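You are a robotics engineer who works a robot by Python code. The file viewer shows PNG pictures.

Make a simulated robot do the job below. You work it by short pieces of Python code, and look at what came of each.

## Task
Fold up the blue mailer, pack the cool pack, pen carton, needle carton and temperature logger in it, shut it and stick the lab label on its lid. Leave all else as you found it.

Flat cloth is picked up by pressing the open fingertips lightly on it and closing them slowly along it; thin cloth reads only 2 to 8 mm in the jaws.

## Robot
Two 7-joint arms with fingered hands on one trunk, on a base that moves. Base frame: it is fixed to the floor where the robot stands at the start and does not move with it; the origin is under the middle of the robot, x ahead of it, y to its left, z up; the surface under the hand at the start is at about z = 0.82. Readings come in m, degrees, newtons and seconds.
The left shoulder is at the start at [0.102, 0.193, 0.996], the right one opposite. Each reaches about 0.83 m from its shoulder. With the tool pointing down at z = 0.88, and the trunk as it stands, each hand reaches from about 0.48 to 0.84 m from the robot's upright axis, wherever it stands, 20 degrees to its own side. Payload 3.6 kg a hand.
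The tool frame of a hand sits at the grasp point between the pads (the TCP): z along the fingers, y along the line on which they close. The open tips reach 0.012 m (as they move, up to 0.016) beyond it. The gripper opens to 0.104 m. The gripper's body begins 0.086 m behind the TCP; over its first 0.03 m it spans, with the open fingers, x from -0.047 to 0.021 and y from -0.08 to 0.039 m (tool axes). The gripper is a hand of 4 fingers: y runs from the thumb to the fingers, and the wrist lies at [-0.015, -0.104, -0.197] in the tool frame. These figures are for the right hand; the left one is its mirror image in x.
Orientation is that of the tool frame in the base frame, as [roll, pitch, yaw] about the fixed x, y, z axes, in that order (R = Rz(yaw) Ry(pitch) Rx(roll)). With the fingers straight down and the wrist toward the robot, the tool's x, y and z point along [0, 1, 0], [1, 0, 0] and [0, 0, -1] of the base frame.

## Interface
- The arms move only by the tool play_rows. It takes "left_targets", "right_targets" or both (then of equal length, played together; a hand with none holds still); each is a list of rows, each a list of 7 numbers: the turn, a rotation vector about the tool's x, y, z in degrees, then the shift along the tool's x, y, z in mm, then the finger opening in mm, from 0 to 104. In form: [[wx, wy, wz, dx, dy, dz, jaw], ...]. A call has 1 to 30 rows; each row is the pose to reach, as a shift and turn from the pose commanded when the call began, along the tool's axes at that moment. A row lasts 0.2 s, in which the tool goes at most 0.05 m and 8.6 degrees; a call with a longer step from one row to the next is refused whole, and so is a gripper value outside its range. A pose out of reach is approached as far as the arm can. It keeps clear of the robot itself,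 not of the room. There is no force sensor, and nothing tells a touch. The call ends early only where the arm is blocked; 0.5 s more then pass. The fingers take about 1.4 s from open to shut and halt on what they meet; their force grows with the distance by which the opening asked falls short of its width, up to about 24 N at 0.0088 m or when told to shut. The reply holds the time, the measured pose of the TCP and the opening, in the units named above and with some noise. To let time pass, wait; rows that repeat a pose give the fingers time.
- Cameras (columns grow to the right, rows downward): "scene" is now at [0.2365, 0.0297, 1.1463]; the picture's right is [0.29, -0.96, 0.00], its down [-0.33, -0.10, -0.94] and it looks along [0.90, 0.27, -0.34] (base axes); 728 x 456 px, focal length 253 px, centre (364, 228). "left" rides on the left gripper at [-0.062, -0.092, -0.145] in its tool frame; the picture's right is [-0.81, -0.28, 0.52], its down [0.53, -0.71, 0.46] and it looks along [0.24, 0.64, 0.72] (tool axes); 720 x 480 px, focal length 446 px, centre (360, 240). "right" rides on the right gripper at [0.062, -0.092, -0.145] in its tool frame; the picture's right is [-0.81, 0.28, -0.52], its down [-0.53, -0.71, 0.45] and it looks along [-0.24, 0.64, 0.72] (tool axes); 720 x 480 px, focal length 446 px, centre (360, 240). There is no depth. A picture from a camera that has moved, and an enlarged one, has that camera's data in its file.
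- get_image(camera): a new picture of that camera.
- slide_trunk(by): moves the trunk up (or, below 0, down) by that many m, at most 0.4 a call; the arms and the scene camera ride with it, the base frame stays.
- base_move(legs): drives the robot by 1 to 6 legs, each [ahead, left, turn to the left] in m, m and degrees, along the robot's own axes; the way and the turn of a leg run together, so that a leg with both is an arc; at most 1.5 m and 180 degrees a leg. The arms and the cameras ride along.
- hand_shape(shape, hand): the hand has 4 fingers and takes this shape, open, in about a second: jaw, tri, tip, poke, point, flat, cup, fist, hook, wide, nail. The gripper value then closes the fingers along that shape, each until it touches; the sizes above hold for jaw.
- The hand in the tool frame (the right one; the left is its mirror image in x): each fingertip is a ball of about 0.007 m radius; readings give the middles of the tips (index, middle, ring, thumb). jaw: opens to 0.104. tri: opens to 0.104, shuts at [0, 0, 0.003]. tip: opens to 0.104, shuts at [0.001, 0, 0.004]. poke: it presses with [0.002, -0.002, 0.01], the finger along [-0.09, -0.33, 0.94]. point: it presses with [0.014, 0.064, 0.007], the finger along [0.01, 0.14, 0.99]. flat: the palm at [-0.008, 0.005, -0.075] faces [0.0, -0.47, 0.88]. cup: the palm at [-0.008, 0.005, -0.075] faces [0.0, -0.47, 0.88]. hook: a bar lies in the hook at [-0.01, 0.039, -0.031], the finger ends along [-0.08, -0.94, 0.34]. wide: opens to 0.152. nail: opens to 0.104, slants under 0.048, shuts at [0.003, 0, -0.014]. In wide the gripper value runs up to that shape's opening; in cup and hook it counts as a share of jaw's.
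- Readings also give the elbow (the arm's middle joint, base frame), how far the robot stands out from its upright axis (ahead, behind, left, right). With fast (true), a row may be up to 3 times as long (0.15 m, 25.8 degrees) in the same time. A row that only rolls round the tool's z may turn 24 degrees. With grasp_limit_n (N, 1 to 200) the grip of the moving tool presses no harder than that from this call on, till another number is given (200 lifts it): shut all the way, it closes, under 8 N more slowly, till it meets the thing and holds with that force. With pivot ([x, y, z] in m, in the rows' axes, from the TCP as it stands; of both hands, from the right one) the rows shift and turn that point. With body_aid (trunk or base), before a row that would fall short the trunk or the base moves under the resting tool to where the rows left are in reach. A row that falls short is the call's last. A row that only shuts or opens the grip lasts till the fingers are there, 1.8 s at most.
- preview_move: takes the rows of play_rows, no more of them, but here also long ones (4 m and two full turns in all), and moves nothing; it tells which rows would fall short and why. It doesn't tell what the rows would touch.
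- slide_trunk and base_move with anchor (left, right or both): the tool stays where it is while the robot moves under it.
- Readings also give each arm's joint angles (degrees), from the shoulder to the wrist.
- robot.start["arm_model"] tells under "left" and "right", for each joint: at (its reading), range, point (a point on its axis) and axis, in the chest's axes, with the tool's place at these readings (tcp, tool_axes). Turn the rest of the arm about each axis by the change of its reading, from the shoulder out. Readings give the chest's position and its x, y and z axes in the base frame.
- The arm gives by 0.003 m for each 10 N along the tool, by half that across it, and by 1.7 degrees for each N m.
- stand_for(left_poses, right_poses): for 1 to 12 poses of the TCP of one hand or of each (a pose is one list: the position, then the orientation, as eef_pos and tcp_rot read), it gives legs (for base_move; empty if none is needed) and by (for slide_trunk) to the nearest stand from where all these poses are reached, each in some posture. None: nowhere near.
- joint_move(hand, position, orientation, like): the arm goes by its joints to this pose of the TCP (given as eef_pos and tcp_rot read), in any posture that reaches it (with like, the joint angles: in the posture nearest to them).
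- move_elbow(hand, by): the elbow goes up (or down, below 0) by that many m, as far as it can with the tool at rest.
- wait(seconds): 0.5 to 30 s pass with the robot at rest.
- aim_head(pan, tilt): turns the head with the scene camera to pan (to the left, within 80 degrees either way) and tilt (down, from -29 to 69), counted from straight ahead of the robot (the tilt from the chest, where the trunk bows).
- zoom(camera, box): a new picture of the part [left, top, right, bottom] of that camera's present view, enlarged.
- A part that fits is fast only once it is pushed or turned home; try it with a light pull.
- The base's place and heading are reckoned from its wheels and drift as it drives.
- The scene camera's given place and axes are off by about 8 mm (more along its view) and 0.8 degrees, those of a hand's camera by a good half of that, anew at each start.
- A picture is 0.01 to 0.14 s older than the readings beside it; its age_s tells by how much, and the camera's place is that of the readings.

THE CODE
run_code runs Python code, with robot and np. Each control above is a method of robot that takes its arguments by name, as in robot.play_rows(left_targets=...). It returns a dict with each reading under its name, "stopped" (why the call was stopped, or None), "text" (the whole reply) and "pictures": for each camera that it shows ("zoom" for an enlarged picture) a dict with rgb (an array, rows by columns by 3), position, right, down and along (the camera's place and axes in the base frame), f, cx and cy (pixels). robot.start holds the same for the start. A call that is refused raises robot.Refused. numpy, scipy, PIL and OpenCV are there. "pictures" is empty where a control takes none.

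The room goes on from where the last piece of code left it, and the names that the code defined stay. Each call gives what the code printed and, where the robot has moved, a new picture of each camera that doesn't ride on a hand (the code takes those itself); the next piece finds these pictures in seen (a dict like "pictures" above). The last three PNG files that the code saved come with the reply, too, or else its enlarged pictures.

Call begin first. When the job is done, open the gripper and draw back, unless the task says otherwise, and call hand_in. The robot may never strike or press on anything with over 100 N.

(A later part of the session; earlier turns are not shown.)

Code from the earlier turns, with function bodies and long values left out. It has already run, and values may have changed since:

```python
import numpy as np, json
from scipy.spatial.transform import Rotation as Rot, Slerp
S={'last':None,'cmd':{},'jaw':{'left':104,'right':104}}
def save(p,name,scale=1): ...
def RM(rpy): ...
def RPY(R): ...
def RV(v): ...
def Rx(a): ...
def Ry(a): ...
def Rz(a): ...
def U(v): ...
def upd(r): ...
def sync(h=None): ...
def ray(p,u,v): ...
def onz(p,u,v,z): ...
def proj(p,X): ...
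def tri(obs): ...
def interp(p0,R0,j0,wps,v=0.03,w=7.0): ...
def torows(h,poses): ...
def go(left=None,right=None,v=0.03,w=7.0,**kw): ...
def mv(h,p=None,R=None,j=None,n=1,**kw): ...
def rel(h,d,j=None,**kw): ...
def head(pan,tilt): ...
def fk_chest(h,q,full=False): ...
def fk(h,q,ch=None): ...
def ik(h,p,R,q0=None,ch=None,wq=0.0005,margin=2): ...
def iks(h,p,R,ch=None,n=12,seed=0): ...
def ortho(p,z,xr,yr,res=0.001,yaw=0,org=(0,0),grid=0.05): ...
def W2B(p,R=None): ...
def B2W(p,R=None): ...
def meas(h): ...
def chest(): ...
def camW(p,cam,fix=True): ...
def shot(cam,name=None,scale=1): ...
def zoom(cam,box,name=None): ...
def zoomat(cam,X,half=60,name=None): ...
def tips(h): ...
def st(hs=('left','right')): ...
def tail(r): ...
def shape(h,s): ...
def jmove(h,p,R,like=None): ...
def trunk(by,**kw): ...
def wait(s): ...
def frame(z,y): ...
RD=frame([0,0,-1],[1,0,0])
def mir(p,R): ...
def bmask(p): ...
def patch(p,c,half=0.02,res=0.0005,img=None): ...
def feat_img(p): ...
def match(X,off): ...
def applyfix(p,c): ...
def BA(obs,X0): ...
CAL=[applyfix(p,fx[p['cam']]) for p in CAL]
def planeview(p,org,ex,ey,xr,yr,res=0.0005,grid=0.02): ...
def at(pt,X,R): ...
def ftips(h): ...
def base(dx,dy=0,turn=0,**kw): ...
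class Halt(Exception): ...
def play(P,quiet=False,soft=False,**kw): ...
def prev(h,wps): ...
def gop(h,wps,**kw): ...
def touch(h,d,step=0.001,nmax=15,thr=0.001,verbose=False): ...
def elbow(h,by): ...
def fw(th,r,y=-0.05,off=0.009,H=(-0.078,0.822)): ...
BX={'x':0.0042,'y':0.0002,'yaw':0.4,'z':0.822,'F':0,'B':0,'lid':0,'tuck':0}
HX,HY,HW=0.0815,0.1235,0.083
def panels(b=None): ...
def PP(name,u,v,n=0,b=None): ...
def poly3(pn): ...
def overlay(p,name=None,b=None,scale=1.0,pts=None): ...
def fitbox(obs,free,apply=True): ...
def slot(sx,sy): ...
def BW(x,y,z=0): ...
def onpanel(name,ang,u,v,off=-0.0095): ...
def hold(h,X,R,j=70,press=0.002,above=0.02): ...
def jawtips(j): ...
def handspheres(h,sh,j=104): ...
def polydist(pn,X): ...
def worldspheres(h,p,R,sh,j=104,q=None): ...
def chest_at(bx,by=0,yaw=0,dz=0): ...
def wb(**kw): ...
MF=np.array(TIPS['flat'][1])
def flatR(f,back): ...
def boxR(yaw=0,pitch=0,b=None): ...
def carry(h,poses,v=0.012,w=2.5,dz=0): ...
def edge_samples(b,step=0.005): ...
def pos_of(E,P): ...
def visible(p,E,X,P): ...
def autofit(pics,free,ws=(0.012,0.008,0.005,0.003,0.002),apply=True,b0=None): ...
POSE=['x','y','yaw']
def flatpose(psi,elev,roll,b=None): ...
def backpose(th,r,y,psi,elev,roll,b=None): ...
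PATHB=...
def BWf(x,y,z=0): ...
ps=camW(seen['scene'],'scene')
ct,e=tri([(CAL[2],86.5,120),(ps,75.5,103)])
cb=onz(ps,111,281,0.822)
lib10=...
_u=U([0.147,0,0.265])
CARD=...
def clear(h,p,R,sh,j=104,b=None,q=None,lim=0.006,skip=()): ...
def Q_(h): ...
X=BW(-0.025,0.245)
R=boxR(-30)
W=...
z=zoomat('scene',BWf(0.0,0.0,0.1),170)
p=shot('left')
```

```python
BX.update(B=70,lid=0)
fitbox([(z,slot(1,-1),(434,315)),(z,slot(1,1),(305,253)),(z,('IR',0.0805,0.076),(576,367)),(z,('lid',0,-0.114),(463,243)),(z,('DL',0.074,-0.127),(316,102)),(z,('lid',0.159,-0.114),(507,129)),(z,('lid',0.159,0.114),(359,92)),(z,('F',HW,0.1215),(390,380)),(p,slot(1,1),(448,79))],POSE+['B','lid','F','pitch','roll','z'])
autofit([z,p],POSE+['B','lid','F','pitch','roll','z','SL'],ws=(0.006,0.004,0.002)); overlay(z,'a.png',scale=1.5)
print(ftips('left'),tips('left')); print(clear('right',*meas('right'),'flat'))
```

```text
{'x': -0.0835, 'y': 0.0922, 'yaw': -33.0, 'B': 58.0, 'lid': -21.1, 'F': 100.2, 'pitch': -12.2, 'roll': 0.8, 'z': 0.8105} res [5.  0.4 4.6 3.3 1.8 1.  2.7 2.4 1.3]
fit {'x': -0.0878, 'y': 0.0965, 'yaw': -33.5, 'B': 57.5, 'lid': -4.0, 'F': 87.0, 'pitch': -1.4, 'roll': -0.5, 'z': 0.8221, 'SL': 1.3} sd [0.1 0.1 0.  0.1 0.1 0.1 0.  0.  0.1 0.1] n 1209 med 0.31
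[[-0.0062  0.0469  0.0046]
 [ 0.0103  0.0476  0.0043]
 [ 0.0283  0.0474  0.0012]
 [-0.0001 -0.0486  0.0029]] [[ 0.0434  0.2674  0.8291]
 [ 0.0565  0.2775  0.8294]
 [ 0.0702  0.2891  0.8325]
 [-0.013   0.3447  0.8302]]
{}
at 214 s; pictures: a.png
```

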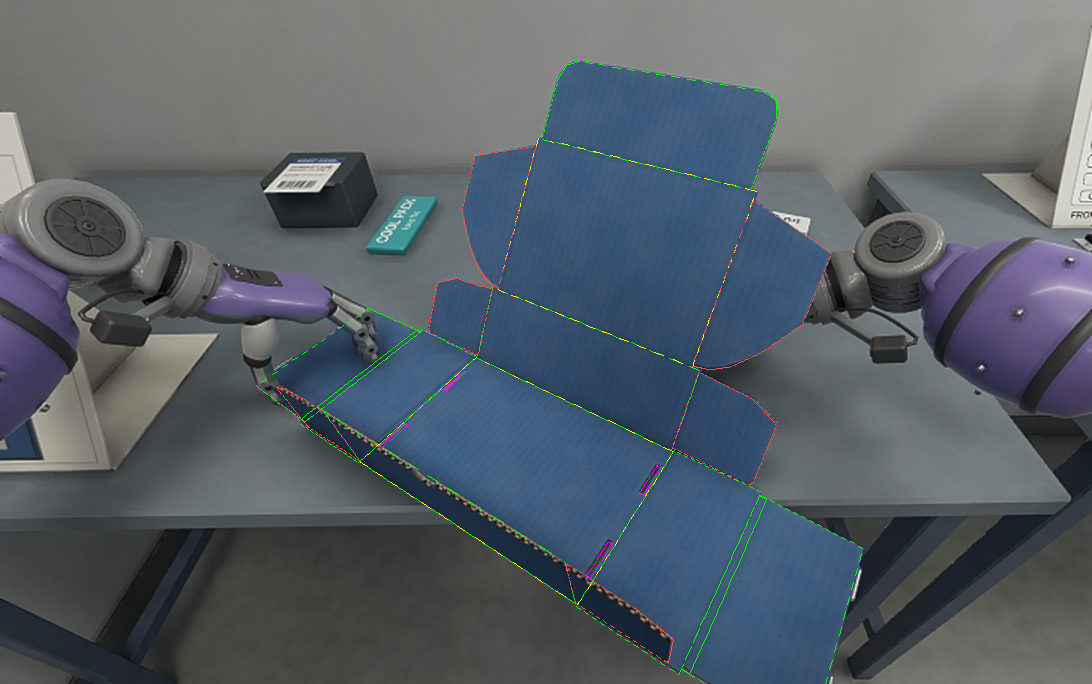

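```python
BX.update(z=0.822,pitch=0,roll=0,SL=0)
rel('right',[0.02,-0.1,0.02],v=0.015); rel('right',[0.0,-0.1,0.06])
rel('left',[0,0,0.025]); wait(0.5)
z=zoomat('scene',BW(0.05,0.0,0.08),170); p=shot('left'); autofit([z,p],POSE+['B','lid','F'],ws=(0.012,0.008,0.005,0.003))
R=boxR(-50); X=BW(0.015,0.03)
gop('left',[(BW(0.0,0.2,0.08),None,80),(BW(0.015,0.03,0.08),R,90),(BW(0.015,0.03,0.04),R,90)],v=0.02)
hold('left',X,R,90,press=0.003); print(tips('left'),ftips('left'))
```

```text
fit {'x': -0.0883, 'y': 0.0973, 'yaw': -33.6, 'B': 47.7, 'lid': -0.1, 'F': 84.9} sd [0.1 0.1 0.  0.1 0.1 0.1] n 1277 med 0.42
left [-0.0594  0.1134  0.8338] z [-0.   -0.01 -1.  ] y [ 0.11 -0.99  0.01] gap 0.0881 jaw q [ 91  30 -57  91  87 -77 -42] elb [-0.29  0.39  0.97] err [-0.2 -0.6  2.3] 0.6deg
[[-0.0593  0.0607  0.8311]
 [-0.0431  0.0631  0.831 ]
 [-0.0259  0.0647  0.8348]
 [-0.0653  0.1654  0.8303]] [[-0.006   0.0523  0.0033]
 [ 0.0104  0.0518  0.0033]
 [ 0.0276  0.0523 -0.0005]
 [ 0.0001 -0.0523  0.003 ]]
at 225 s; pictures: scene, 358_zoom.png
```

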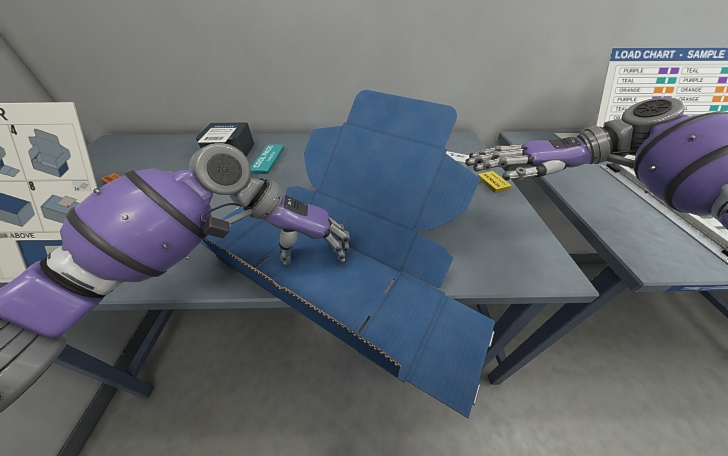

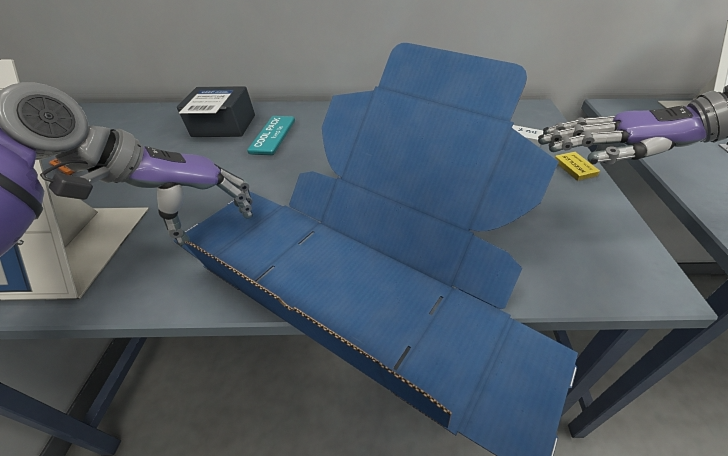

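```python
rel('left',[0,0,-0.001])
carry('left',[(-0.05,0.075,-28),(-0.012,0.05,-22)],v=0.008,w=1.5); st('left'); print(ftips('left'))
z=zoomat('scene',BW(0.05,0.0,0.08),170); p=shot('left'); autofit([z,p],POSE,ws=(0.025,0.015,0.01,0.005,0.003)); overlay(z,'a.png')
```

```text
left [0.0128 0.0724 0.8349] z [ 0.   -0.01 -1.  ] y [ 0.3  -0.95  0.02] gap 0.0889 jaw q [ 96  18 -59  73  82 -71 -37] elb [-0.25  0.33  0.98] err [-0.3  0.2  4.4] 1.0deg
[[-0.006   0.0523  0.0033]
 [ 0.0109  0.0513  0.0038]
 [ 0.0275  0.0535 -0.0006]
 [ 0.0001 -0.0523  0.003 ]]
fit {'x': -0.0068, 'y': 0.0618, 'yaw': -26.1} sd [0.2 0.2 0.1] n 353 med 0.71
at 228 s; pictures: scene, a.png
```

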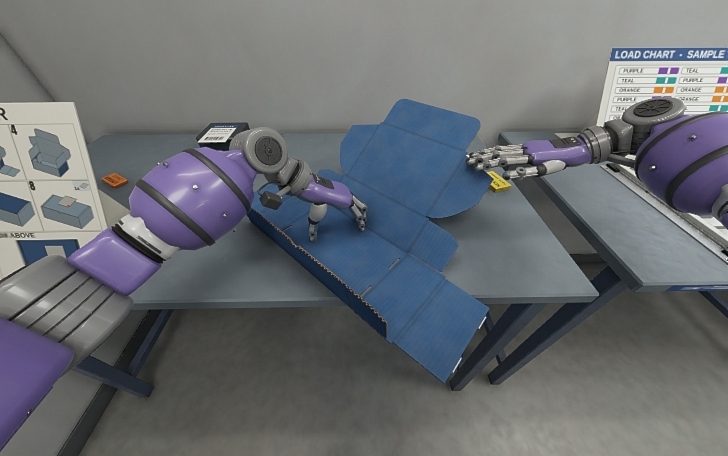

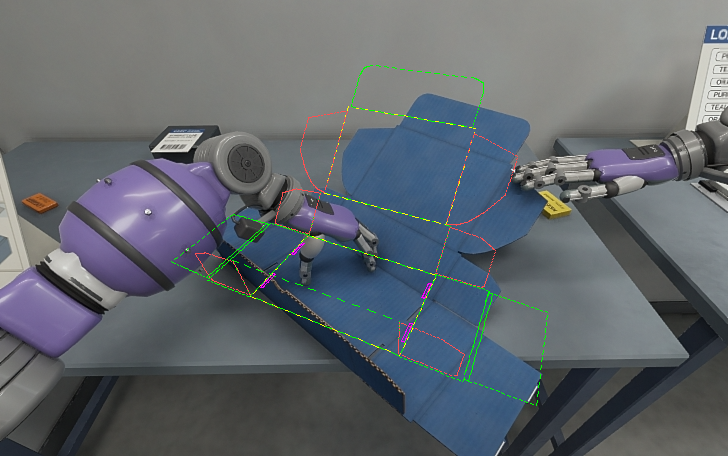

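```python
ps=shot('scene'); BX.update(yaw=-45)
z=zoomat('scene',BW(0.05,-0.03,0.06),150,'b.png')
fitbox([(ps,('IR',0.0805,0.076),(489,308)),(ps,('IR',0.0805,-0.076),(446,382)),(ps,slot(-1,-1),(366,292)),(ps,('lid',0,-0.114),(427,217))],POSE)
autofit([z,p],POSE+['B','F','lid','DR'],ws=(0.008,0.005,0.003)); overlay(z,'a.png')
print(clear('right',*meas('right'),'flat',lim=0.03)); print(tips('left'))
```

```text
{'x': -0.0146, 'y': 0.0715, 'yaw': -44.1} res [1.6 1.2 0.9 2.2]
fit {'x': -0.0168, 'y': 0.0749, 'yaw': -43.7, 'B': 38.2, 'F': 85.1, 'lid': -0.6, 'DR': 1.6} sd [0.1 0.1 0.  0.1 0.1 0.1 0.9] n 971 med 0.42
{'DR:ringtip': 0, 'DR:middle': 2, 'DR:middletip': 3, 'lid:ringtip': 8, 'DR:index': 11, 'DR:indextip': 12, 'DR:ring': 12, 'tuck:ringtip': 13, 'lid:middletip': 15, 'lid:ring': 18, 'DR:thumbtip': 22, 'tuck:ring': 22, 'DR:thumb': 24, 'lid:middle': 24, 'tuck:middletip': 28}
[[ 0.0229  0.0207  0.8324]
 [ 0.0387  0.0267  0.8319]
 [ 0.0552  0.0297  0.8363]
 [-0.0029  0.1222  0.8311]]
at 228 s; pictures: b.png, a.png
```

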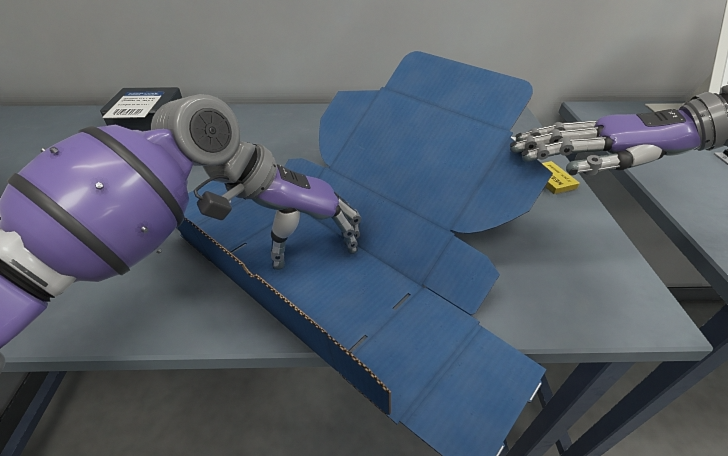

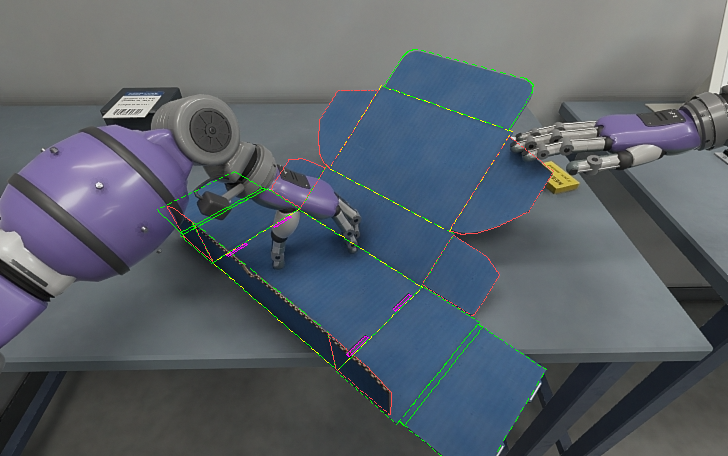

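```python
rel('right',[-0.03,-0.02,0.04],v=0.01); rel('right',[-0.03,-0.08,0.02]); 
rel('left',[0,0,0.03]); wait(0.5)
z=zoomat('scene',BW(0.05,-0.03,0.06),150); p=shot('left'); BX.update(B=47); autofit([z,p],POSE+['B','F','lid','DR'],ws=(0.015,0.008,0.005,0.003))
gop('left',[(BW(-0.02,0.03,0.13),None),(BW(-0.1,0.03,0.16),boxR(0,0))]); shape('left','flat'); mv('left',j=104); print(ftips('left'))
ML=MF*[-1,1,1]
def frontpose(th,r,y,psi,elev,b=None):
    b=dict(b or BX); b['F']=th; R=flatpose(psi,elev,0,b); return at(ML,PP('F',r,-y,-0.0095,b),R),R
for th,el in ((75,-20),(100,-22),(120,-26),(135,-30)):
    p_,R_=frontpose(th,0.057,-0.085,-5,el); q,ep,er=ik('left',p_,R_); print(th,q.round(),round(ep,1),fk('left',q)[2][3].round(2),clear('left',p_,R_,'flat',b=wb(F=th,B=135),q=q,lim=0.015))
for a in PATHB[2:]:
    p_,R_,b,i=backpose(*a); q,ep,er=ik('right',p_,R_); print(a[0],q.round(),round(ep,1),fk('right',q)[2][3].round(2),clear('right',p_,R_,'flat',b=b,q=q,lim=0.004))
```

```text
fit {'x': -0.0174, 'y': 0.0755, 'yaw': -43.7, 'B': 35.4, 'F': 85.4, 'lid': -0.2, 'DR': 2.2} sd [0.1 0.1 0.  0.  0.1 0.1 0.7] n 1127 med 0.36
left flat [[-0.0111, 0.0912, -0.0196], [0.0095, 0.1037, -0.0162], [0.0322, 0.094, -0.02], [-0.0456, 0.0524, -0.0447]] 0.0957 
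[[-0.0128  0.0961 -0.0239]
 [ 0.0113  0.1054 -0.0183]
 [ 0.0331  0.0982 -0.0228]
 [-0.0403  0.0565 -0.0479]]
75 [ 84.  75. -86. 142.  32. -24.  31.] 3.0 [-0.47  0.52  1.04] {'F:middletip': 0, 'F:ringtip': 8, 'F:middle': 11, 'F:indextip': 13}
100 [ 64.  66. -58. 142.  44. -39.  19.] 0.5 [-0.46  0.5   0.99] {'F:middletip': 1, 'F:ringtip': 8, 'F:indextip': 13, 'F:middle': 14}
120 [ 66.  59. -54. 140.  48. -51.  17.] 0.0 [-0.44  0.49  0.96] {'F:middletip': 1, 'F:ringtip': 8, 'F:indextip': 13, 'F:middle': 14}
135 [ 70.  54. -56. 138.  49. -58.  18.] 0.0 [-0.41  0.47  0.96] {'F:middletip': 1, 'F:ringtip': 7, 'F:indextip': 12, 'F:middle': 14}
50 [ 56.  58. -39.  90. 146. -23. -89.] 0.0 [-0.33 -0.4   0.95] {'lid:thumbtip': 0, 'B:thumbtip': 0, 'lid:thumb': 3, 'B:thumb': 3}
65 [ 60.  62. -45.  94. 146. -22. -87.] 0.0 [-0.33 -0.41  0.97] {'B:thumbtip': 0, 'lid:thumbtip': 0, 'B:thumb': 3, 'lid:thumb': 3}
80 [ 64.  65. -50.  99. 136. -21. -75.] 0.0 [-0.33 -0.42  0.99] {'B:thumbtip': 0, 'B:thumb': 2, 'lid:thumbtip': 4}
95 [ 72.  68. -58. 105. 116. -19. -51.] 0.0 [-0.32 -0.43  1.01] {'B:thumbtip': 0, 'B:thumb': 2}
110 [ 74.  69. -57. 111.  90. -26. -23.] 0.0 [-0.32 -0.43  1.01] {'B:thumbtip': 0, 'B:thumb': 2}
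125 [ 69.  65. -47. 114.  77. -41. -11.] 0.0 [-0.32 -0.42  0.99] {'B:thumbtip': 0, 'B:thumb': 2}
138 [ 69.  62. -45. 116.  72. -51.  -5.] 0.0 [-0.31 -0.41  0.99] {'B:thumbtip': 0, 'B:thumb': 3, 'B:indextip': 3}
at 236 s; pictures: scene, 383_zoom.png
```

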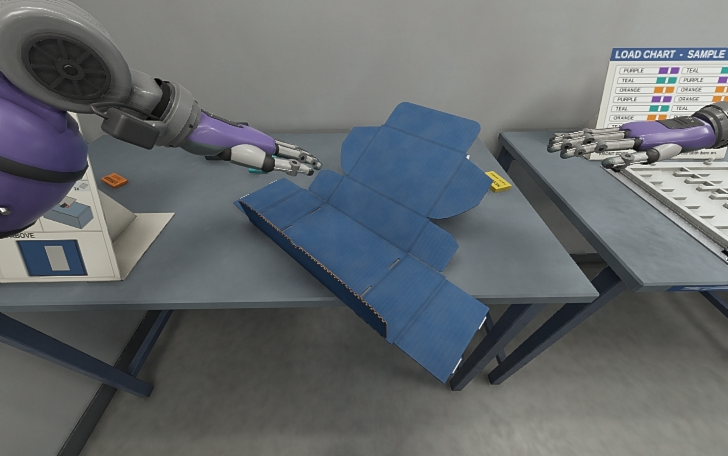

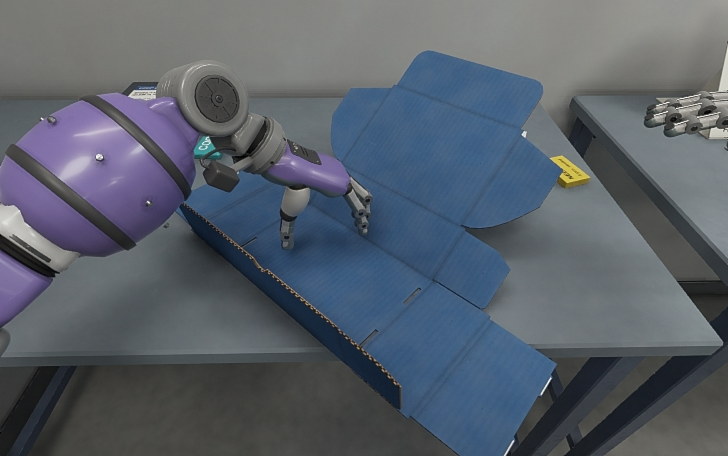

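```python
gop('left',[(S['cmd']['left'][0]+[0,0,0.0],None)])
base(-0.06)
z=zoomat('scene',BW(0.05,-0.03,0.06),130); autofit([z],POSE+['B','F','lid'],ws=(0.012,0.008,0.005,0.003))
pL,RL_=frontpose(72,0.062,-0.085,-5,-20)
print(prev('left',[(pL+[0,0,0.09],RL_),(pL,RL_)]))
pR,RR_,b,i=backpose(33,0.105,-0.09,92,-2,0); Q=Rz(BX['yaw'])
pR=pR+Q@[0.008,0,0]
for dy in (-0.16,-0.08,0): print(clear('right',pR+Q@[0,dy,0],RR_,'flat',q=ik('right',pR+Q@[0,dy,0],RR_)[0],lim=0.012))
print(prev('right',[(pR+Q@[0,-0.17,0.08],RR_),(pR+Q@[0,-0.17,0],RR_),(pR,RR_)]))
```

```text
base at [-0.6267  0.0055] 7.9  None
fit {'x': -0.017, 'y': 0.0751, 'yaw': -43.7, 'B': 36.0, 'F': 84.8, 'lid': -1.4} sd [0.1 0.1 0.  0.  0.1 0. ] n 997 med 0.31
[7 rows] every row is in reach
{'table:thumb': 10, 'table:wrist': 11}
{'table:thumb': 10, 'table:wrist': 11, 'table:cam': 12}
{'table:thumb': 10, 'table:wrist': 11, 'table:cam': 12, 'lid:index': 12}
[15 rows] every row is in reach
at 237 s; pictures: scene, 394_zoom.png
```

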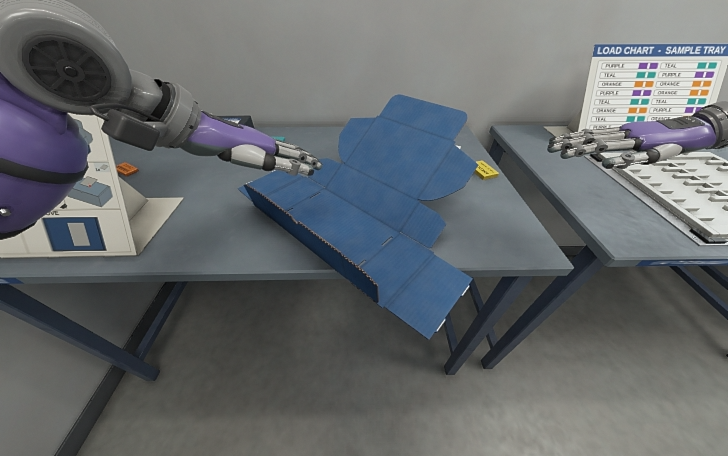

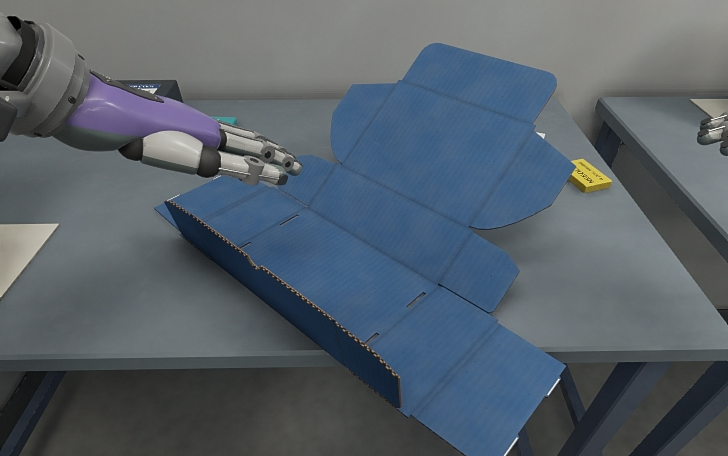

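```python
gop('left',[(pL+[0,0,0.1]+Q@[-0.02,0,0],RL_),(pL,RL_)],v=0.02)
gop('right',[(pR+Q@[0,-0.17,0.08],RR_),(pR+Q@[0,-0.17,0.003],RR_)],v=0.02); st()
if B2W(S['last']['right_elbow'])[0][2]<0.96: elbow('right',0.05)
gop('right',[(pR+[0,0,0.002],RR_)],v=0.012); st('right')
B0=dict(BX)
def squeeze(seq,n=3):
    WL=[frontpose(f,0.057,-0.087,-5,np.interp(f,[80,135],[-20,-30]),B0)+(None,n) for th,f in seq]
    WR=[]
    for th,f in seq:
        a=[np.interp(th,[x[0] for x in PATHB],[x[i] for x in PATHB]) for i in range(6)]
        a[2]=-0.088; a[4]=min(a[4],-1); WR.append(backpose(*a,b=B0)[:2]+(None,n))
    go(left=WL,right=WR,v=0.02,w=6)
def look(free,hs=('left',),c=(0.03,-0.0,0.09),half=150,ws=(0.015,0.008,0.005,0.003),name='a.png',scale=1.0):
    global z,pics
    z=zoomat('scene',BW(*c),half); pics=[z]+[shot(h) for h in hs]; autofit(pics,free,ws=ws)
    if name: overlay(z,name,scale=scale)
squeeze([(42,84),(52,89),(62,96),(72,104),(82,113)],n=4); st()
BX.update(B=84,F=110); look(POSE+['B','F'],hs=(),ws=(0.02,0.012,0.008,0.005,0.003))
```

```text
left [-0.2255  0.1515  0.8238] z [ 0.22 -0.25 -0.94] y [ 0.62 -0.71  0.33] gap 0.0957 flat q [ 58  64 -47 133  60 -37   2] elb [-0.53  0.49  0.97] err [-0.5 -0.7  0.8] 0.4deg
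right [-0.0452 -0.2816  0.7979] z [ 0.41  0.46 -0.79] y [0.52 0.59 0.61] gap 0.096 flat q [ 34  64 -12  81 146 -42 -92] elb [-0.45 -0.44  0.96] err [-1.4 -1.4 -1.1] 0.4deg
right [ 0.0755 -0.1568  0.7979] z [ 0.41  0.46 -0.79] y [0.52 0.59 0.61] gap 0.096 flat q [ 68  44 -33  65 123 -38 -78] elb [-0.33 -0.35  0.93] err [ 1.7  0.6 -0.1] 0.2deg
left [-0.2007  0.1276  0.8344] z [ 0.16 -0.18 -0.97] y [ 0.64 -0.73  0.24] gap 0.0957 flat q [ 68  54 -50 130  58 -51   7] elb [-0.48  0.47  0.96] err [-1.   1.7  1.2] 0.1deg
right [ 0.0197 -0.0987  0.8236] z [ 0.31  0.48 -0.82] y [0.46 0.68 0.57] gap 0.096 flat q [ 68  51 -41  83 117 -34 -63] elb [-0.34 -0.38  0.95] err [ 1.7 -0.8  0.9] 0.3deg
fit {'x': -0.0221, 'y': 0.0805, 'yaw': -45.6, 'B': 77.2, 'F': 116.9} sd [0.1 0.1 0.  0.  0.2] n 963 med 0.27
at 252 s; pictures: scene, a.png
```

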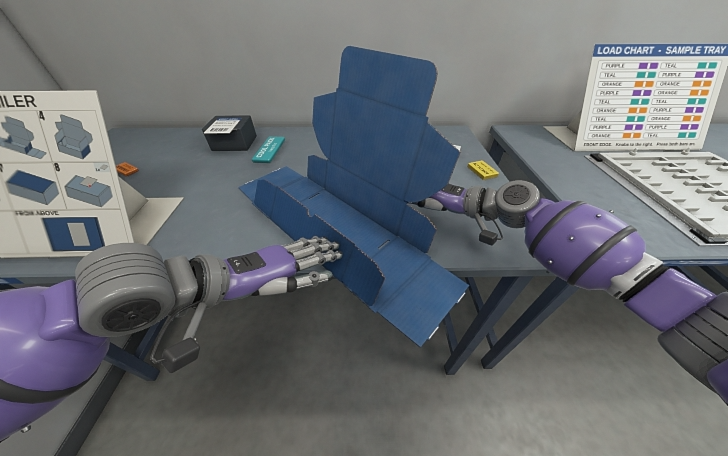

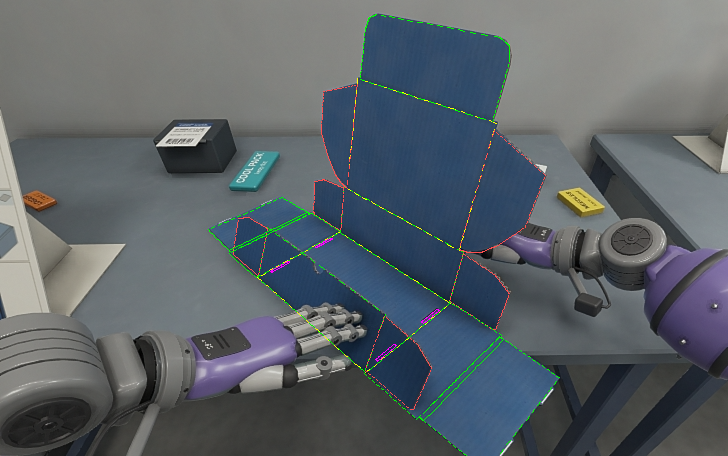

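```python
squeeze([(94,119),(106,124),(116,128)],n=5); 
BX.update(B=108,F=125); look(POSE+['B','F'],hs=(),ws=(0.02,0.012,0.008,0.005,0.003),c=(-0.02,0,0.1),half=160); st()
```

```text
fit {'x': -0.0203, 'y': 0.0801, 'yaw': -44.3, 'B': 105.2, 'F': 123.8} sd [0.1 0.1 0.  0.  0.3] n 965 med 0.19
left [-0.1929  0.1181  0.8333] z [ 0.13 -0.15 -0.98] y [ 0.64 -0.74  0.2 ] gap 0.0957 flat q [ 71  50 -52 128  57 -56   8] elb [-0.46  0.45  0.95] err [-2.1  0.4  0.8] 0.5deg
right [-0.0214 -0.0862  0.8283] z [ 0.17  0.27 -0.95] y [0.53 0.79 0.32] gap 0.096 flat q [ 81  57 -57  96  91 -37 -26] elb [-0.33 -0.4   0.99] err [ 1.5 -1.2  1.6] 0.5deg
at 255 s; pictures: scene, a.png
```

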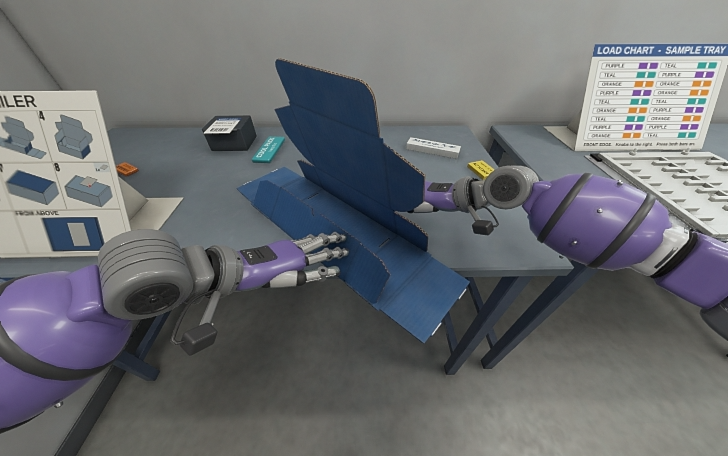

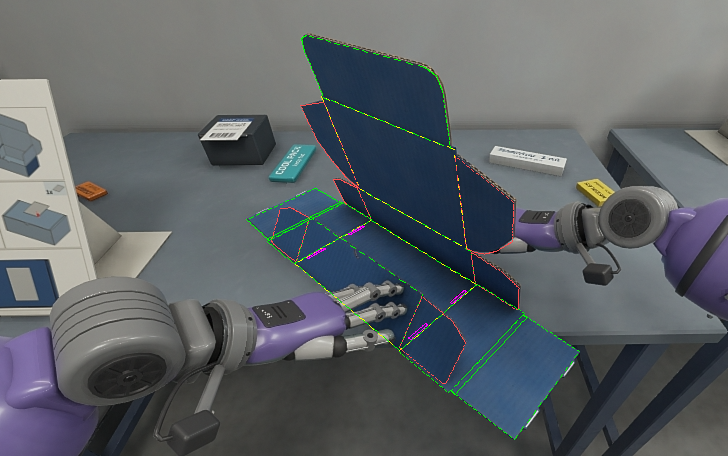

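```python
def squeeze(seq,n=3):
    WL=[frontpose(f,0.057,-0.087,-5,np.interp(f,[80,135],[-20,-30]),B0)+(None,n) for th,f in seq]
    WR=[]
    for th,f in seq:
        a=[np.interp(th,[x[0] for x in PATHB],[x[i] for x in PATHB]) for i in range(6)]
        a[0]=th; a[2]=-0.088; a[4]=min(a[4],-1); WR.append(backpose(*a,b=B0)[:2]+(None,n))
    go(left=WL,right=WR,v=0.02,w=6)
squeeze([(126,132),(136,135)],n=5); 
BX.update(B=126,F=130); look(POSE+['B','F','lid'],hs=('left','right'),ws=(0.015,0.008,0.005,0.003),c=(-0.02,0,0.1),half=160); st(); print(ftips('right')[3],ftips('left')[1])
```

```text
fit {'x': -0.0196, 'y': 0.0799, 'yaw': -44.3, 'B': 127.6, 'F': 131.3, 'lid': -3.5} sd [0.1 0.1 0.  0.  0.3 0. ] n 1355 med 0.50
left [-0.1874  0.1155  0.8353] z [ 0.13 -0.14 -0.98] y [ 0.65 -0.74  0.19] gap 0.0957 flat q [ 73  49 -52 127  57 -58   8] elb [-0.45  0.45  0.95] err [-0.3  1.3  4.3] 1.2deg
right [-0.0419 -0.0781  0.8244] z [ 0.08  0.13 -0.99] y [0.55 0.82 0.16] gap 0.096 flat q [ 86  56 -61 100  80 -47 -12] elb [-0.32 -0.39  1.  ] err [2.2 0.3 1.6] 0.7deg
[ 0.0319  0.059  -0.0465] [ 0.0098  0.1028 -0.0152]
at 258 s; pictures: scene, a.png
```

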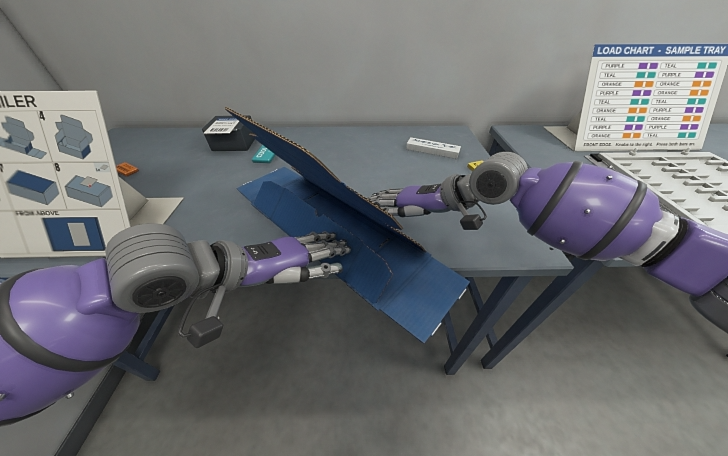

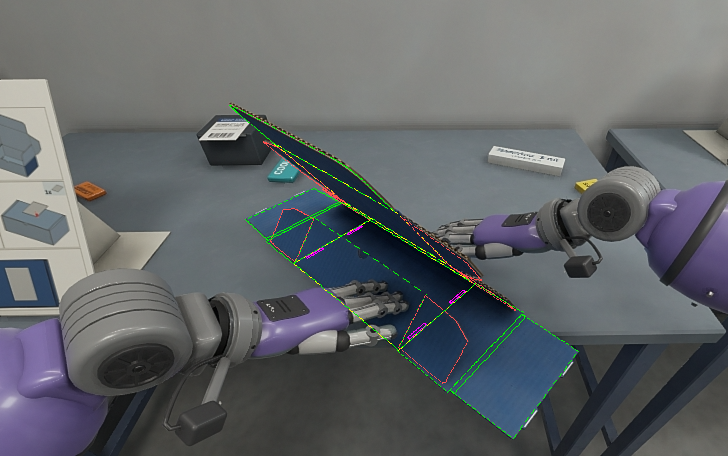

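```python
squeeze([(143,137)],n=5); 
BX.update(B=133,F=133,lid=0); look(POSE+['B','F'],hs=('left','right'),ws=(0.01,0.005,0.003),c=(-0.02,0,0.1),half=160,name=None)
squeeze([(130,126),(118,115),(106,104),(95,93),(84,82),(72,70)],n=4); wait(1)
BX.update(B=92,F=92,lid=0); look(POSE+['B','F','lid'],hs=('left','right'),ws=(0.015,0.008,0.005,0.003),c=(0.0,0,0.1),half=150,scale=1.5)
```

```text
fit {'x': -0.0202, 'y': 0.0789, 'yaw': -44.6, 'B': 132.8, 'F': 131.5} sd [0.1 0.1 0.  0.  0.3] n 1304 med 0.46
fit {'x': -0.0201, 'y': 0.0793, 'yaw': -44.4, 'B': 94.6, 'F': 101.1, 'lid': 1.1} sd [0.1 0.1 0.  0.  0.1 0.1] n 1408 med 0.24
at 266 s; pictures: scene, a.png
```

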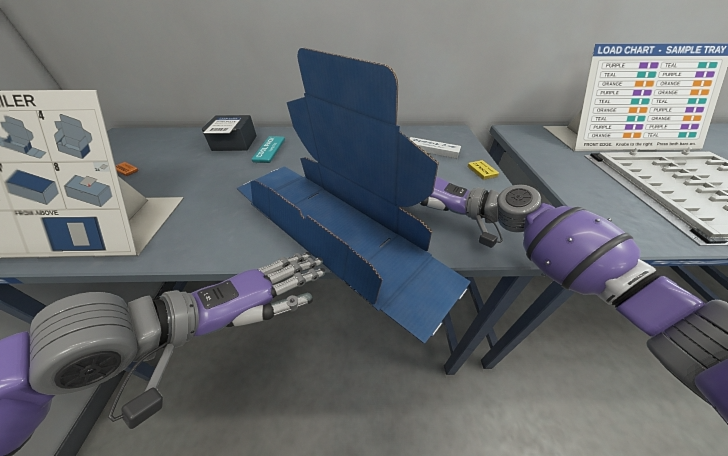

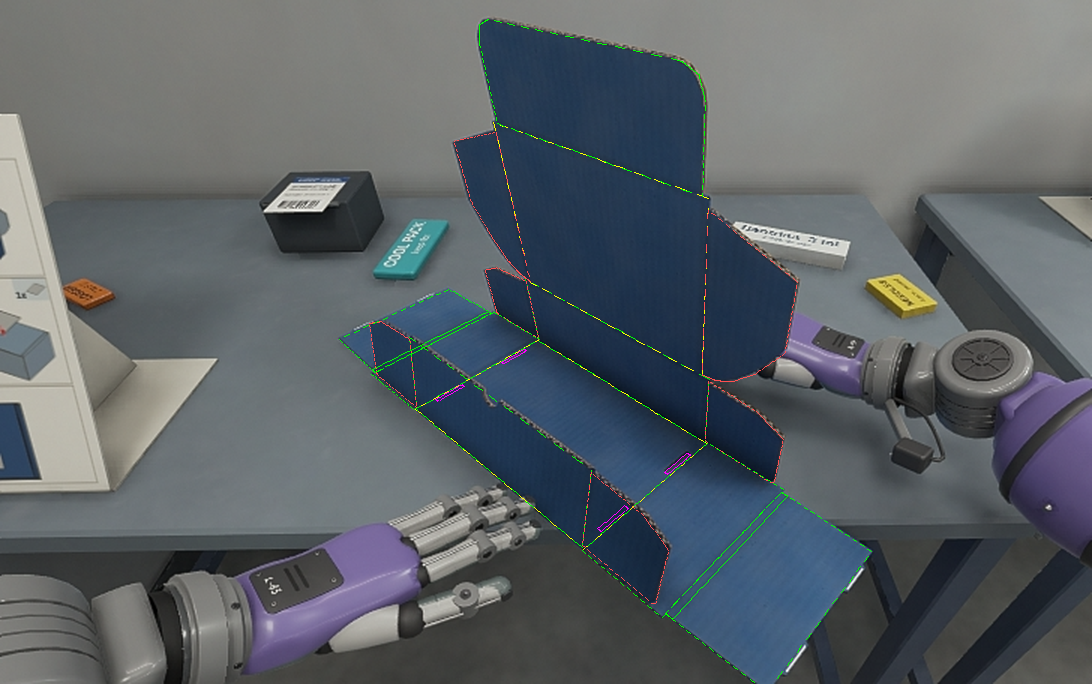

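```python
Q=Rz(BX['yaw'])
rel('right',Q@[0.01,-0.2,0.03],v=0.02); rel('right',[0,0,0.04]); shape('right','point'); mv('right',j=104); wait(0.5); print(ftips('right'))
rel('left',Q@[-0.02,0,0.0]+[0,0,0.16],v=0.025); shape('left','jaw'); mv('left',j=60)
for yw in (-30,-45,-60):
    X=BW(0.0,0.025,0.012); R=boxR(yw); q,ep,er=ik('left',X,R)
    print(yw,q.round(),round(ep,1),fk('left',q)[2][3].round(2),clear('left',X,R,'jaw',70,q=q,lim=0.02,skip=('table','base')))
st()
```

```text
right point [[0.0143, 0.0627, -0.0002], [-0.0104, -0.0082, -0.0526], [-0.0246, -0.0097, -0.0581], [0.0175, 0.0337, -0.0281]] 0.0001 
[[ 0.0143  0.0627 -0.0002]
 [-0.0103 -0.007  -0.0574]
 [-0.0241 -0.0103 -0.0628]
 [ 0.0182  0.031  -0.0263]]
left jaw [[-0.0065, 0.0612, 0.0019], [0.0114, 0.061, 0.0044], [0.0286, 0.0641, -0.0016], [-0.0089, -0.0527, 0.0043]] 0.0996 
-30 [100.  12. -55.  53.  84. -75. -53.] 0.0 [-0.29  0.29  1.  ] {'B:ring': 7, 'lid:ring': 15, 'B:middle': 15, 'F:thumb': 16, 'B:ringtip': 19}
-45 [105.   4. -51.  35.  85. -85. -75.] 0.0 [-0.27  0.25  1.03] {'B:ring': 9, 'lid:ring': 15, 'lid:palm': 19, 'F:thumb': 20}
-60 [113.  -4. -68.  11. 102. -89. -99.] 6.1 [-0.26  0.2   1.07] {'B:ring': 14, 'lid:ring': 18, 'lid:palm': 19}
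left [-0.2428  0.166   0.9785] z [ 0.22 -0.25 -0.94] y [ 0.62 -0.71  0.34] gap 0.0596 jaw q [ 77  72 -34 142  84 -52   9] elb [-0.52  0.51  1.04] err [-2.   1.1  1.2] 0.2deg
right [-0.1024 -0.2533  0.8895] z [ 0.36  0.5  -0.79] y [0.45 0.65 0.62] gap 0.0001 point q [ 10  68  19 102 138 -44 -75] elb [-0.49 -0.47  1.  ] err [ 1.6  0.9 -1.1] 0.4deg
at 275 s; pictures: scene
```

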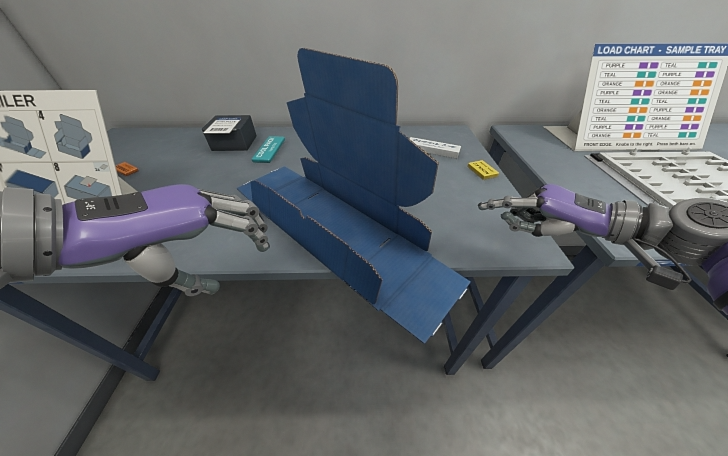

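```python
def tilt(h):
    return np.degrees(Rot.from_matrix(meas(h)[1]@S['cmd'][h][1].T).magnitude())
def press(h,emin=0.0055,nmax=10):
    for i in range(nmax):
        e=meas(h)[0][2]-S['cmd'][h][0][2]
        if e>=emin: break
        rel(h,[0,0,-0.002])
    st(h); print('  tips z',tips(h)[:,2])
def pathclear(h,wps,sh,j=None,b=None,lim=0.004,skip=(),useq=False):
    res={}; q=Q_(h)
    for i,(p,R,jj) in enumerate(interp(*S['cmd'][h],S['jaw'][h],[w[:3] for w in wps],0.012,6)):
        if useq: q=ik(h,p,R,q)[0]
        for k,v in clear(h,p,R,sh,jj,b,q if useq else None,lim,skip).items():
            if k not in res or v<res[k][0]: res[k]=(v,i)
    return res
R=boxR(-38)
W=[(BW(-0.1,0.025,0.15),R,60),(BW(-0.022,0.025,0.12),R,50),(BW(-0.012,0.025,0.075),R,50),(BW(-0.003,0.025,0.04),R,66),(BW(-0.003,0.025,0.016),R,66)]
print(pathclear('left',W,'jaw',lim=0.012,skip=('base','table')))
gop('left',W,v=0.02); press('left')
PT=np.array([0.0143,0.0627,-0.0002])
def ptpose(X,psi,pitch,h='right',roll=0):
    R=Rz(BX['yaw']+psi)@Ry(pitch)@Rx(roll)@RD
    return at(PT*([1,1,1] if h=='right' else [-1,1,1]),X,R),R
b=wb(F=101)
W=[ptpose(BW(-0.01,-0.26,0.09),100,-15),ptpose(BW(-0.02,-0.11,0.065),100,-15),ptpose(PP('F',0.068,0.105,0.012,b),100,-15)]
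print(pathclear('right',W,'point',lim=0.012)); print(prev('right',W))
for th in (95,86): print(clear('right',*ptpose(PP('F',0.068,0.105,0.0075,wb(F=th)),100,-15),'point',b=wb(F=th),lim=0.012))
```

```text
{'lid:ring': (9, 28), 'B:ring': (9, 28)}
left [-0.0054  0.0994  0.8338] z [ 0.   -0.01 -1.  ] y [ 0.13 -0.99  0.01] gap 0.0648 jaw q [103  10 -57  46  89 -79 -64] elb [-0.28  0.28  1.02] err [-0.7  0.1  5.8] 0.5deg
  tips z [0.8303 0.8306 0.8346 0.8304]
{'DR:palm': (7, 26), 'F:index': (0, 30), 'eFR:thumb': (2, 30), 'F:indextip': (2, 30), 'eFR:thumbtip': (3, 30), 'eFR:index': (5, 30), 'eFR:indextip': (9, 30)}
[14 rows] every row is in reach
{'F:index': -2, 'eFR:thumb': -2, 'F:indextip': -1, 'eFR:thumbtip': 2, 'eFR:index': 4, 'eFR:indextip': 7, 'F:thumbtip': 12}
{'F:indextip': -1, 'eFR:thumb': 0, 'F:index': 0, 'eFR:thumbtip': 4, 'eFR:index': 5, 'eFR:indextip': 8}
at 283 s; pictures: scene
```

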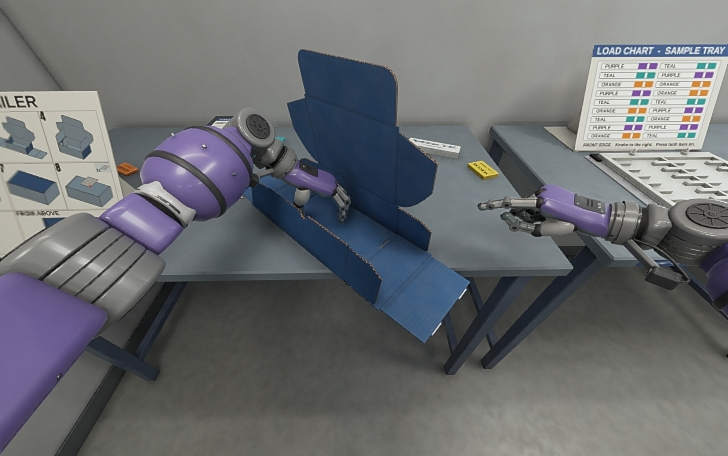

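```python
W=[ptpose(BW(-0.05,-0.26,0.09),106,-15),ptpose(BW(-0.045,-0.13,0.068),106,-15),ptpose(PP('F',0.068,0.102,0.015,b),106,-15)]
print(pathclear('right',W,'point',lim=0.008))
gop('right',W,v=0.02); st('right')
go(right=[ptpose(PP('F',0.068,0.102,0.0075,wb(F=88)),106,-15)],v=0.004)
BX['F']=90; look(['F'],hs=('left','right'),c=(0,0,0.06),half=110,name=None)
go(right=[ptpose(BW(-0.05,-0.11,0.068),106,-15)],v=0.006); wait(0.5)
look(POSE+['F','B','lid','eFR','eBR'],hs=('left','right'),c=(0,0,0.06),half=120); overlay(pics[2],'b.png')
```

```text
{'F:index': (4, 30), 'eFR:index': (8, 29), 'F:indextip': (6, 30)}
Traceback (most recent call last):
  File "code69", line 3, in <module>
    gop('right',W,v=0.02); st('right')
    ~~~^^^^^^^^^^^^^^^^^^
Halt: preview: [13 rows] right hand would fall short: row 7 (row 7: joint 4 at its end (1 is at the shoulder); short by 0.007 m and 1.0 degrees; another posture of the arm reaches the last pose; with body_aid the robot looks for a place from which the rows are in reach)
at 283 s; pictures: scene
```

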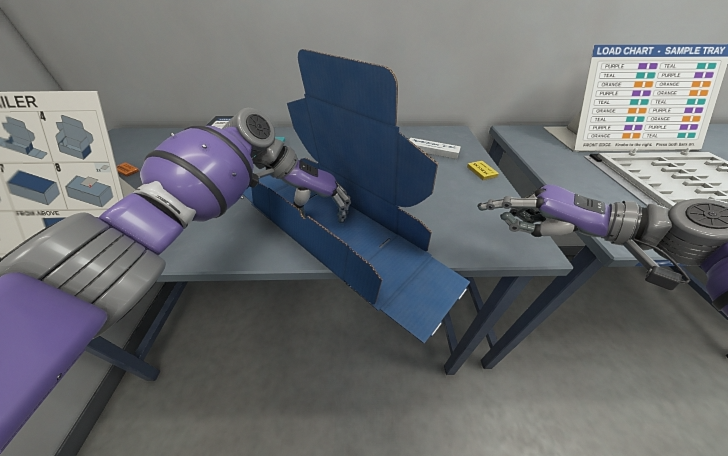

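```python
rel('left',[0,0,0.02]); rel('right',[0,0,0.04])
base(0.0,0.0,-22,anchor='left'); st()
head(14,45)
look(POSE+['F','B','lid'],hs=('left',),c=(0,0,0.06),half=120,name=None)
go(left=[(BW(-0.003,0.025,0.016),boxR(-38),66)],v=0.01); press('left')
W=[ptpose(BW(-0.0,-0.3,0.13),106,-15),ptpose(BW(-0.045,-0.2,0.08),106,-15),ptpose(BW(-0.045,-0.13,0.068),106,-15),ptpose(PP('F',0.068,0.102,0.015,b),106,-15)]
print(pathclear('right',W,'point',lim=0.008)); print(prev('right',W))
```

```text
base at [-0.6251  0.0077] -14.1  None
left [-0.0048  0.0996  0.849 ] z [ 0. -0. -1.] y [ 0.13 -0.99  0.  ] gap 0.065 jaw q [ 90  49 -48  78  94 -76 -50] elb [-0.26  0.34  1.  ] err [0. 0. 0.] 0.0deg
right [-0.2388 -0.4318  0.9312] z [ 0.52  0.33 -0.79] y [0.66 0.43 0.62] gap 0.0001 point q [  6  71  26 105 139 -44 -70] elb [-0.68 -0.48  1.02] err [0. 0. 0.] 0.0deg
head [13.9, 44.9] 
fit {'x': -0.0206, 'y': 0.0799, 'yaw': -44.4, 'F': 102.6, 'B': 95.4, 'lid': -0.1} sd [0.1 0.1 0.  0.1 0.  0.1] n 1019 med 0.18
left [-0.005   0.0977  0.8356] z [ 0.01 -0.   -1.  ] y [ 0.13 -0.99  0.  ] gap 0.0677 jaw q [ 89  48 -48  78  94 -75 -51] elb [-0.26  0.34  1.  ] err [ 0.3 -2.2  5.6] 0.4deg
  tips z [0.8319 0.8323 0.8361 0.8322]
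{'F:index': (2, 39), 'eFR:index': (6, 38), 'F:indextip': (4, 39), 'eFR:thumb': (8, 39)}
[17 rows] every row is in reach
at 292 s; pictures: scene, 455_zoom.png
```

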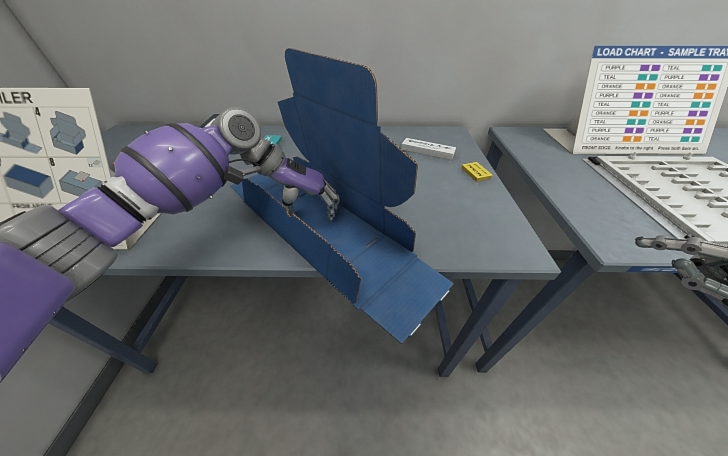

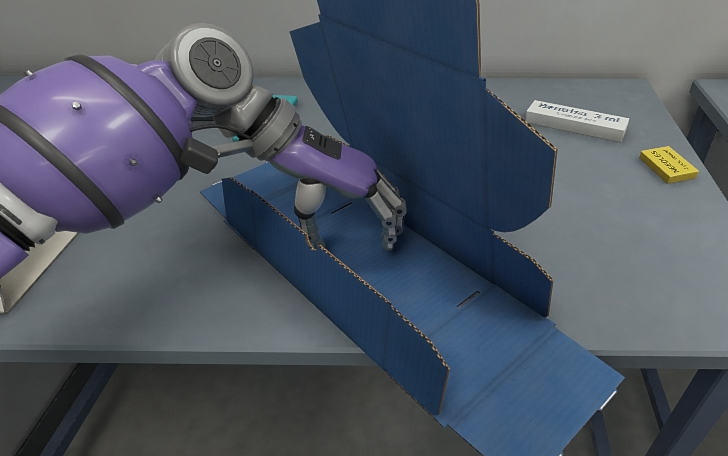

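```python
rel('left',[0,0,-0.002]); 
gop('right',W,v=0.02); st()
go(right=[ptpose(PP('F',0.068,0.102,0.0075,wb(F=88)),106,-15)],v=0.004)
BX['F']=90; look(['F'],hs=('left','right'),c=(0,0,0.06),half=110,name=None)
go(right=[ptpose(BW(-0.05,-0.11,0.068),106,-15)],v=0.006); wait(0.5)
look(POSE+['F','B','lid','eFR','eBR'],hs=('left','right'),c=(0,0,0.06),half=120); overlay(pics[2],'b.png')
```

```text
left [-0.0055  0.1003  0.8345] z [ 0.   -0.01 -1.  ] y [ 0.14 -0.99  0.01] gap 0.0661 jaw q [ 88  49 -48  78  94 -74 -51] elb [-0.26  0.34  1.  ] err [-0.3  0.5  6.5] 0.7deg
right [-0.1457 -0.0153  0.8704] z [ 0.12  0.23 -0.97] y [0.46 0.85 0.26] gap 0.0001 point q [ 82  22 -54 108  66 -64 -10] elb [-0.39 -0.35  0.93] err [0.4 0.5 0.9] 0.3deg
fit {'F': 89.2} sd [0.1] n 1152 med 0.30
fit {'x': -0.0202, 'y': 0.08, 'yaw': -44.4, 'F': 92.6, 'B': 96.2, 'lid': -1.2, 'eFR': 0.4, 'eBR': 1.4} sd [0.1 0.1 0.  0.1 0.  0.1 0.2 0.3] n 1319 med 0.25
at 303 s; pictures: scene, a.png, b.png
```

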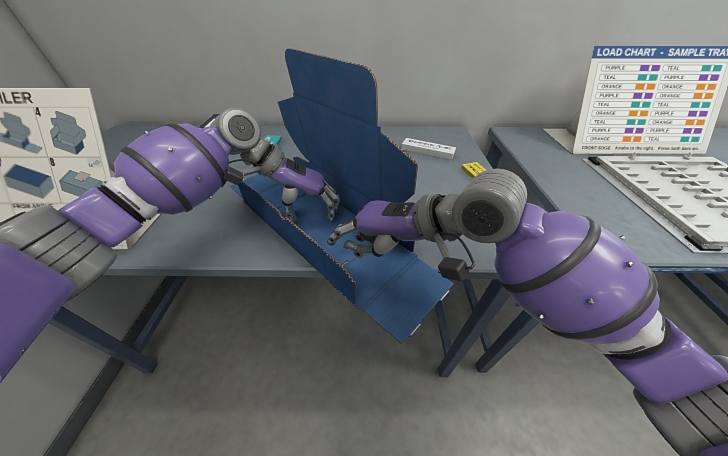

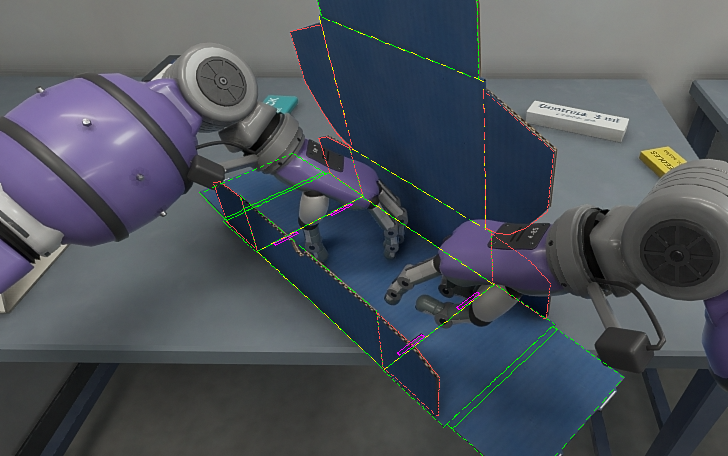

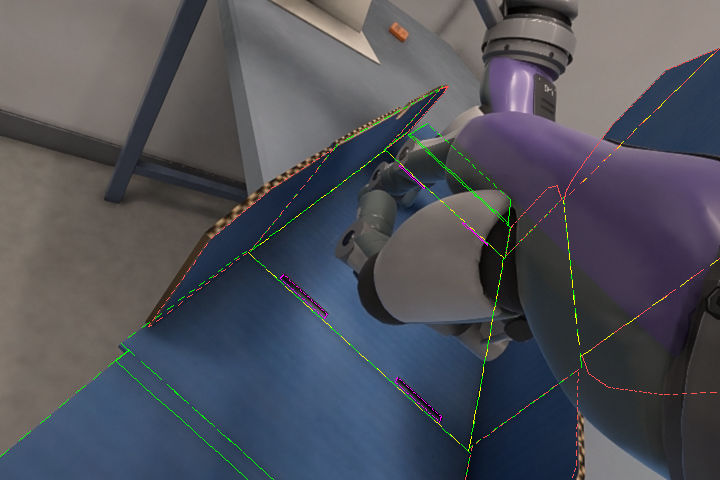

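```python
W=[ptpose(BW(-0.02,-0.125,0.068),80,-15),ptpose(BW(0.035,-0.115,0.068),55,-15),ptpose(PP('B',0.068,-0.1,0.014),52,-15)]
print(pathclear('right',W,'point',lim=0.01)); print(prev('right',W))
print(clear('right',*ptpose(PP('B',0.068,-0.1,0.0075,wb(B=88)),52,-15),'point',b=wb(B=88),lim=0.012))
for w_ in W: q,ep,er=ik('right',*w_); print(q.round(),ep,fk('right',q)[2][5])
```

```text
{'DR:palm': (-9, 12), 'DR:ring': (-8, 12), 'eBR:ring': (4, 12), 'B:indextip': (5, 12), 'lid:index': (5, 12), 'B:index': (5, 12), 'DR:middle': (6, 12), 'lid:indextip': (7, 12), 'DR:index': (7, 12)}
[9 rows] every row is in reach
{'DR:ring': -6, 'DR:palm': -4, 'B:indextip': -1, 'lid:index': 1, 'B:index': 1, 'lid:indextip': 2, 'eBR:ring': 4, 'DR:index': 4, 'DR:middle': 7, 'DR:indextip': 8, 'eBR:index': 10}
[ 72.  23. -49. 125.  35. -76.  20.] 0.0002952579245724779 [-0.2774 -0.143   1.0371]
[ 79.  19. -60. 122.  16. -88.  48.] 0.010486002615648004 [-0.2789 -0.0948  1.0371]
[ 81.  17. -61. 117.  15. -86.  50.] 0.0027963131770051284 [-0.2536 -0.091   1.0352]
at 303 s; pictures: scene
```

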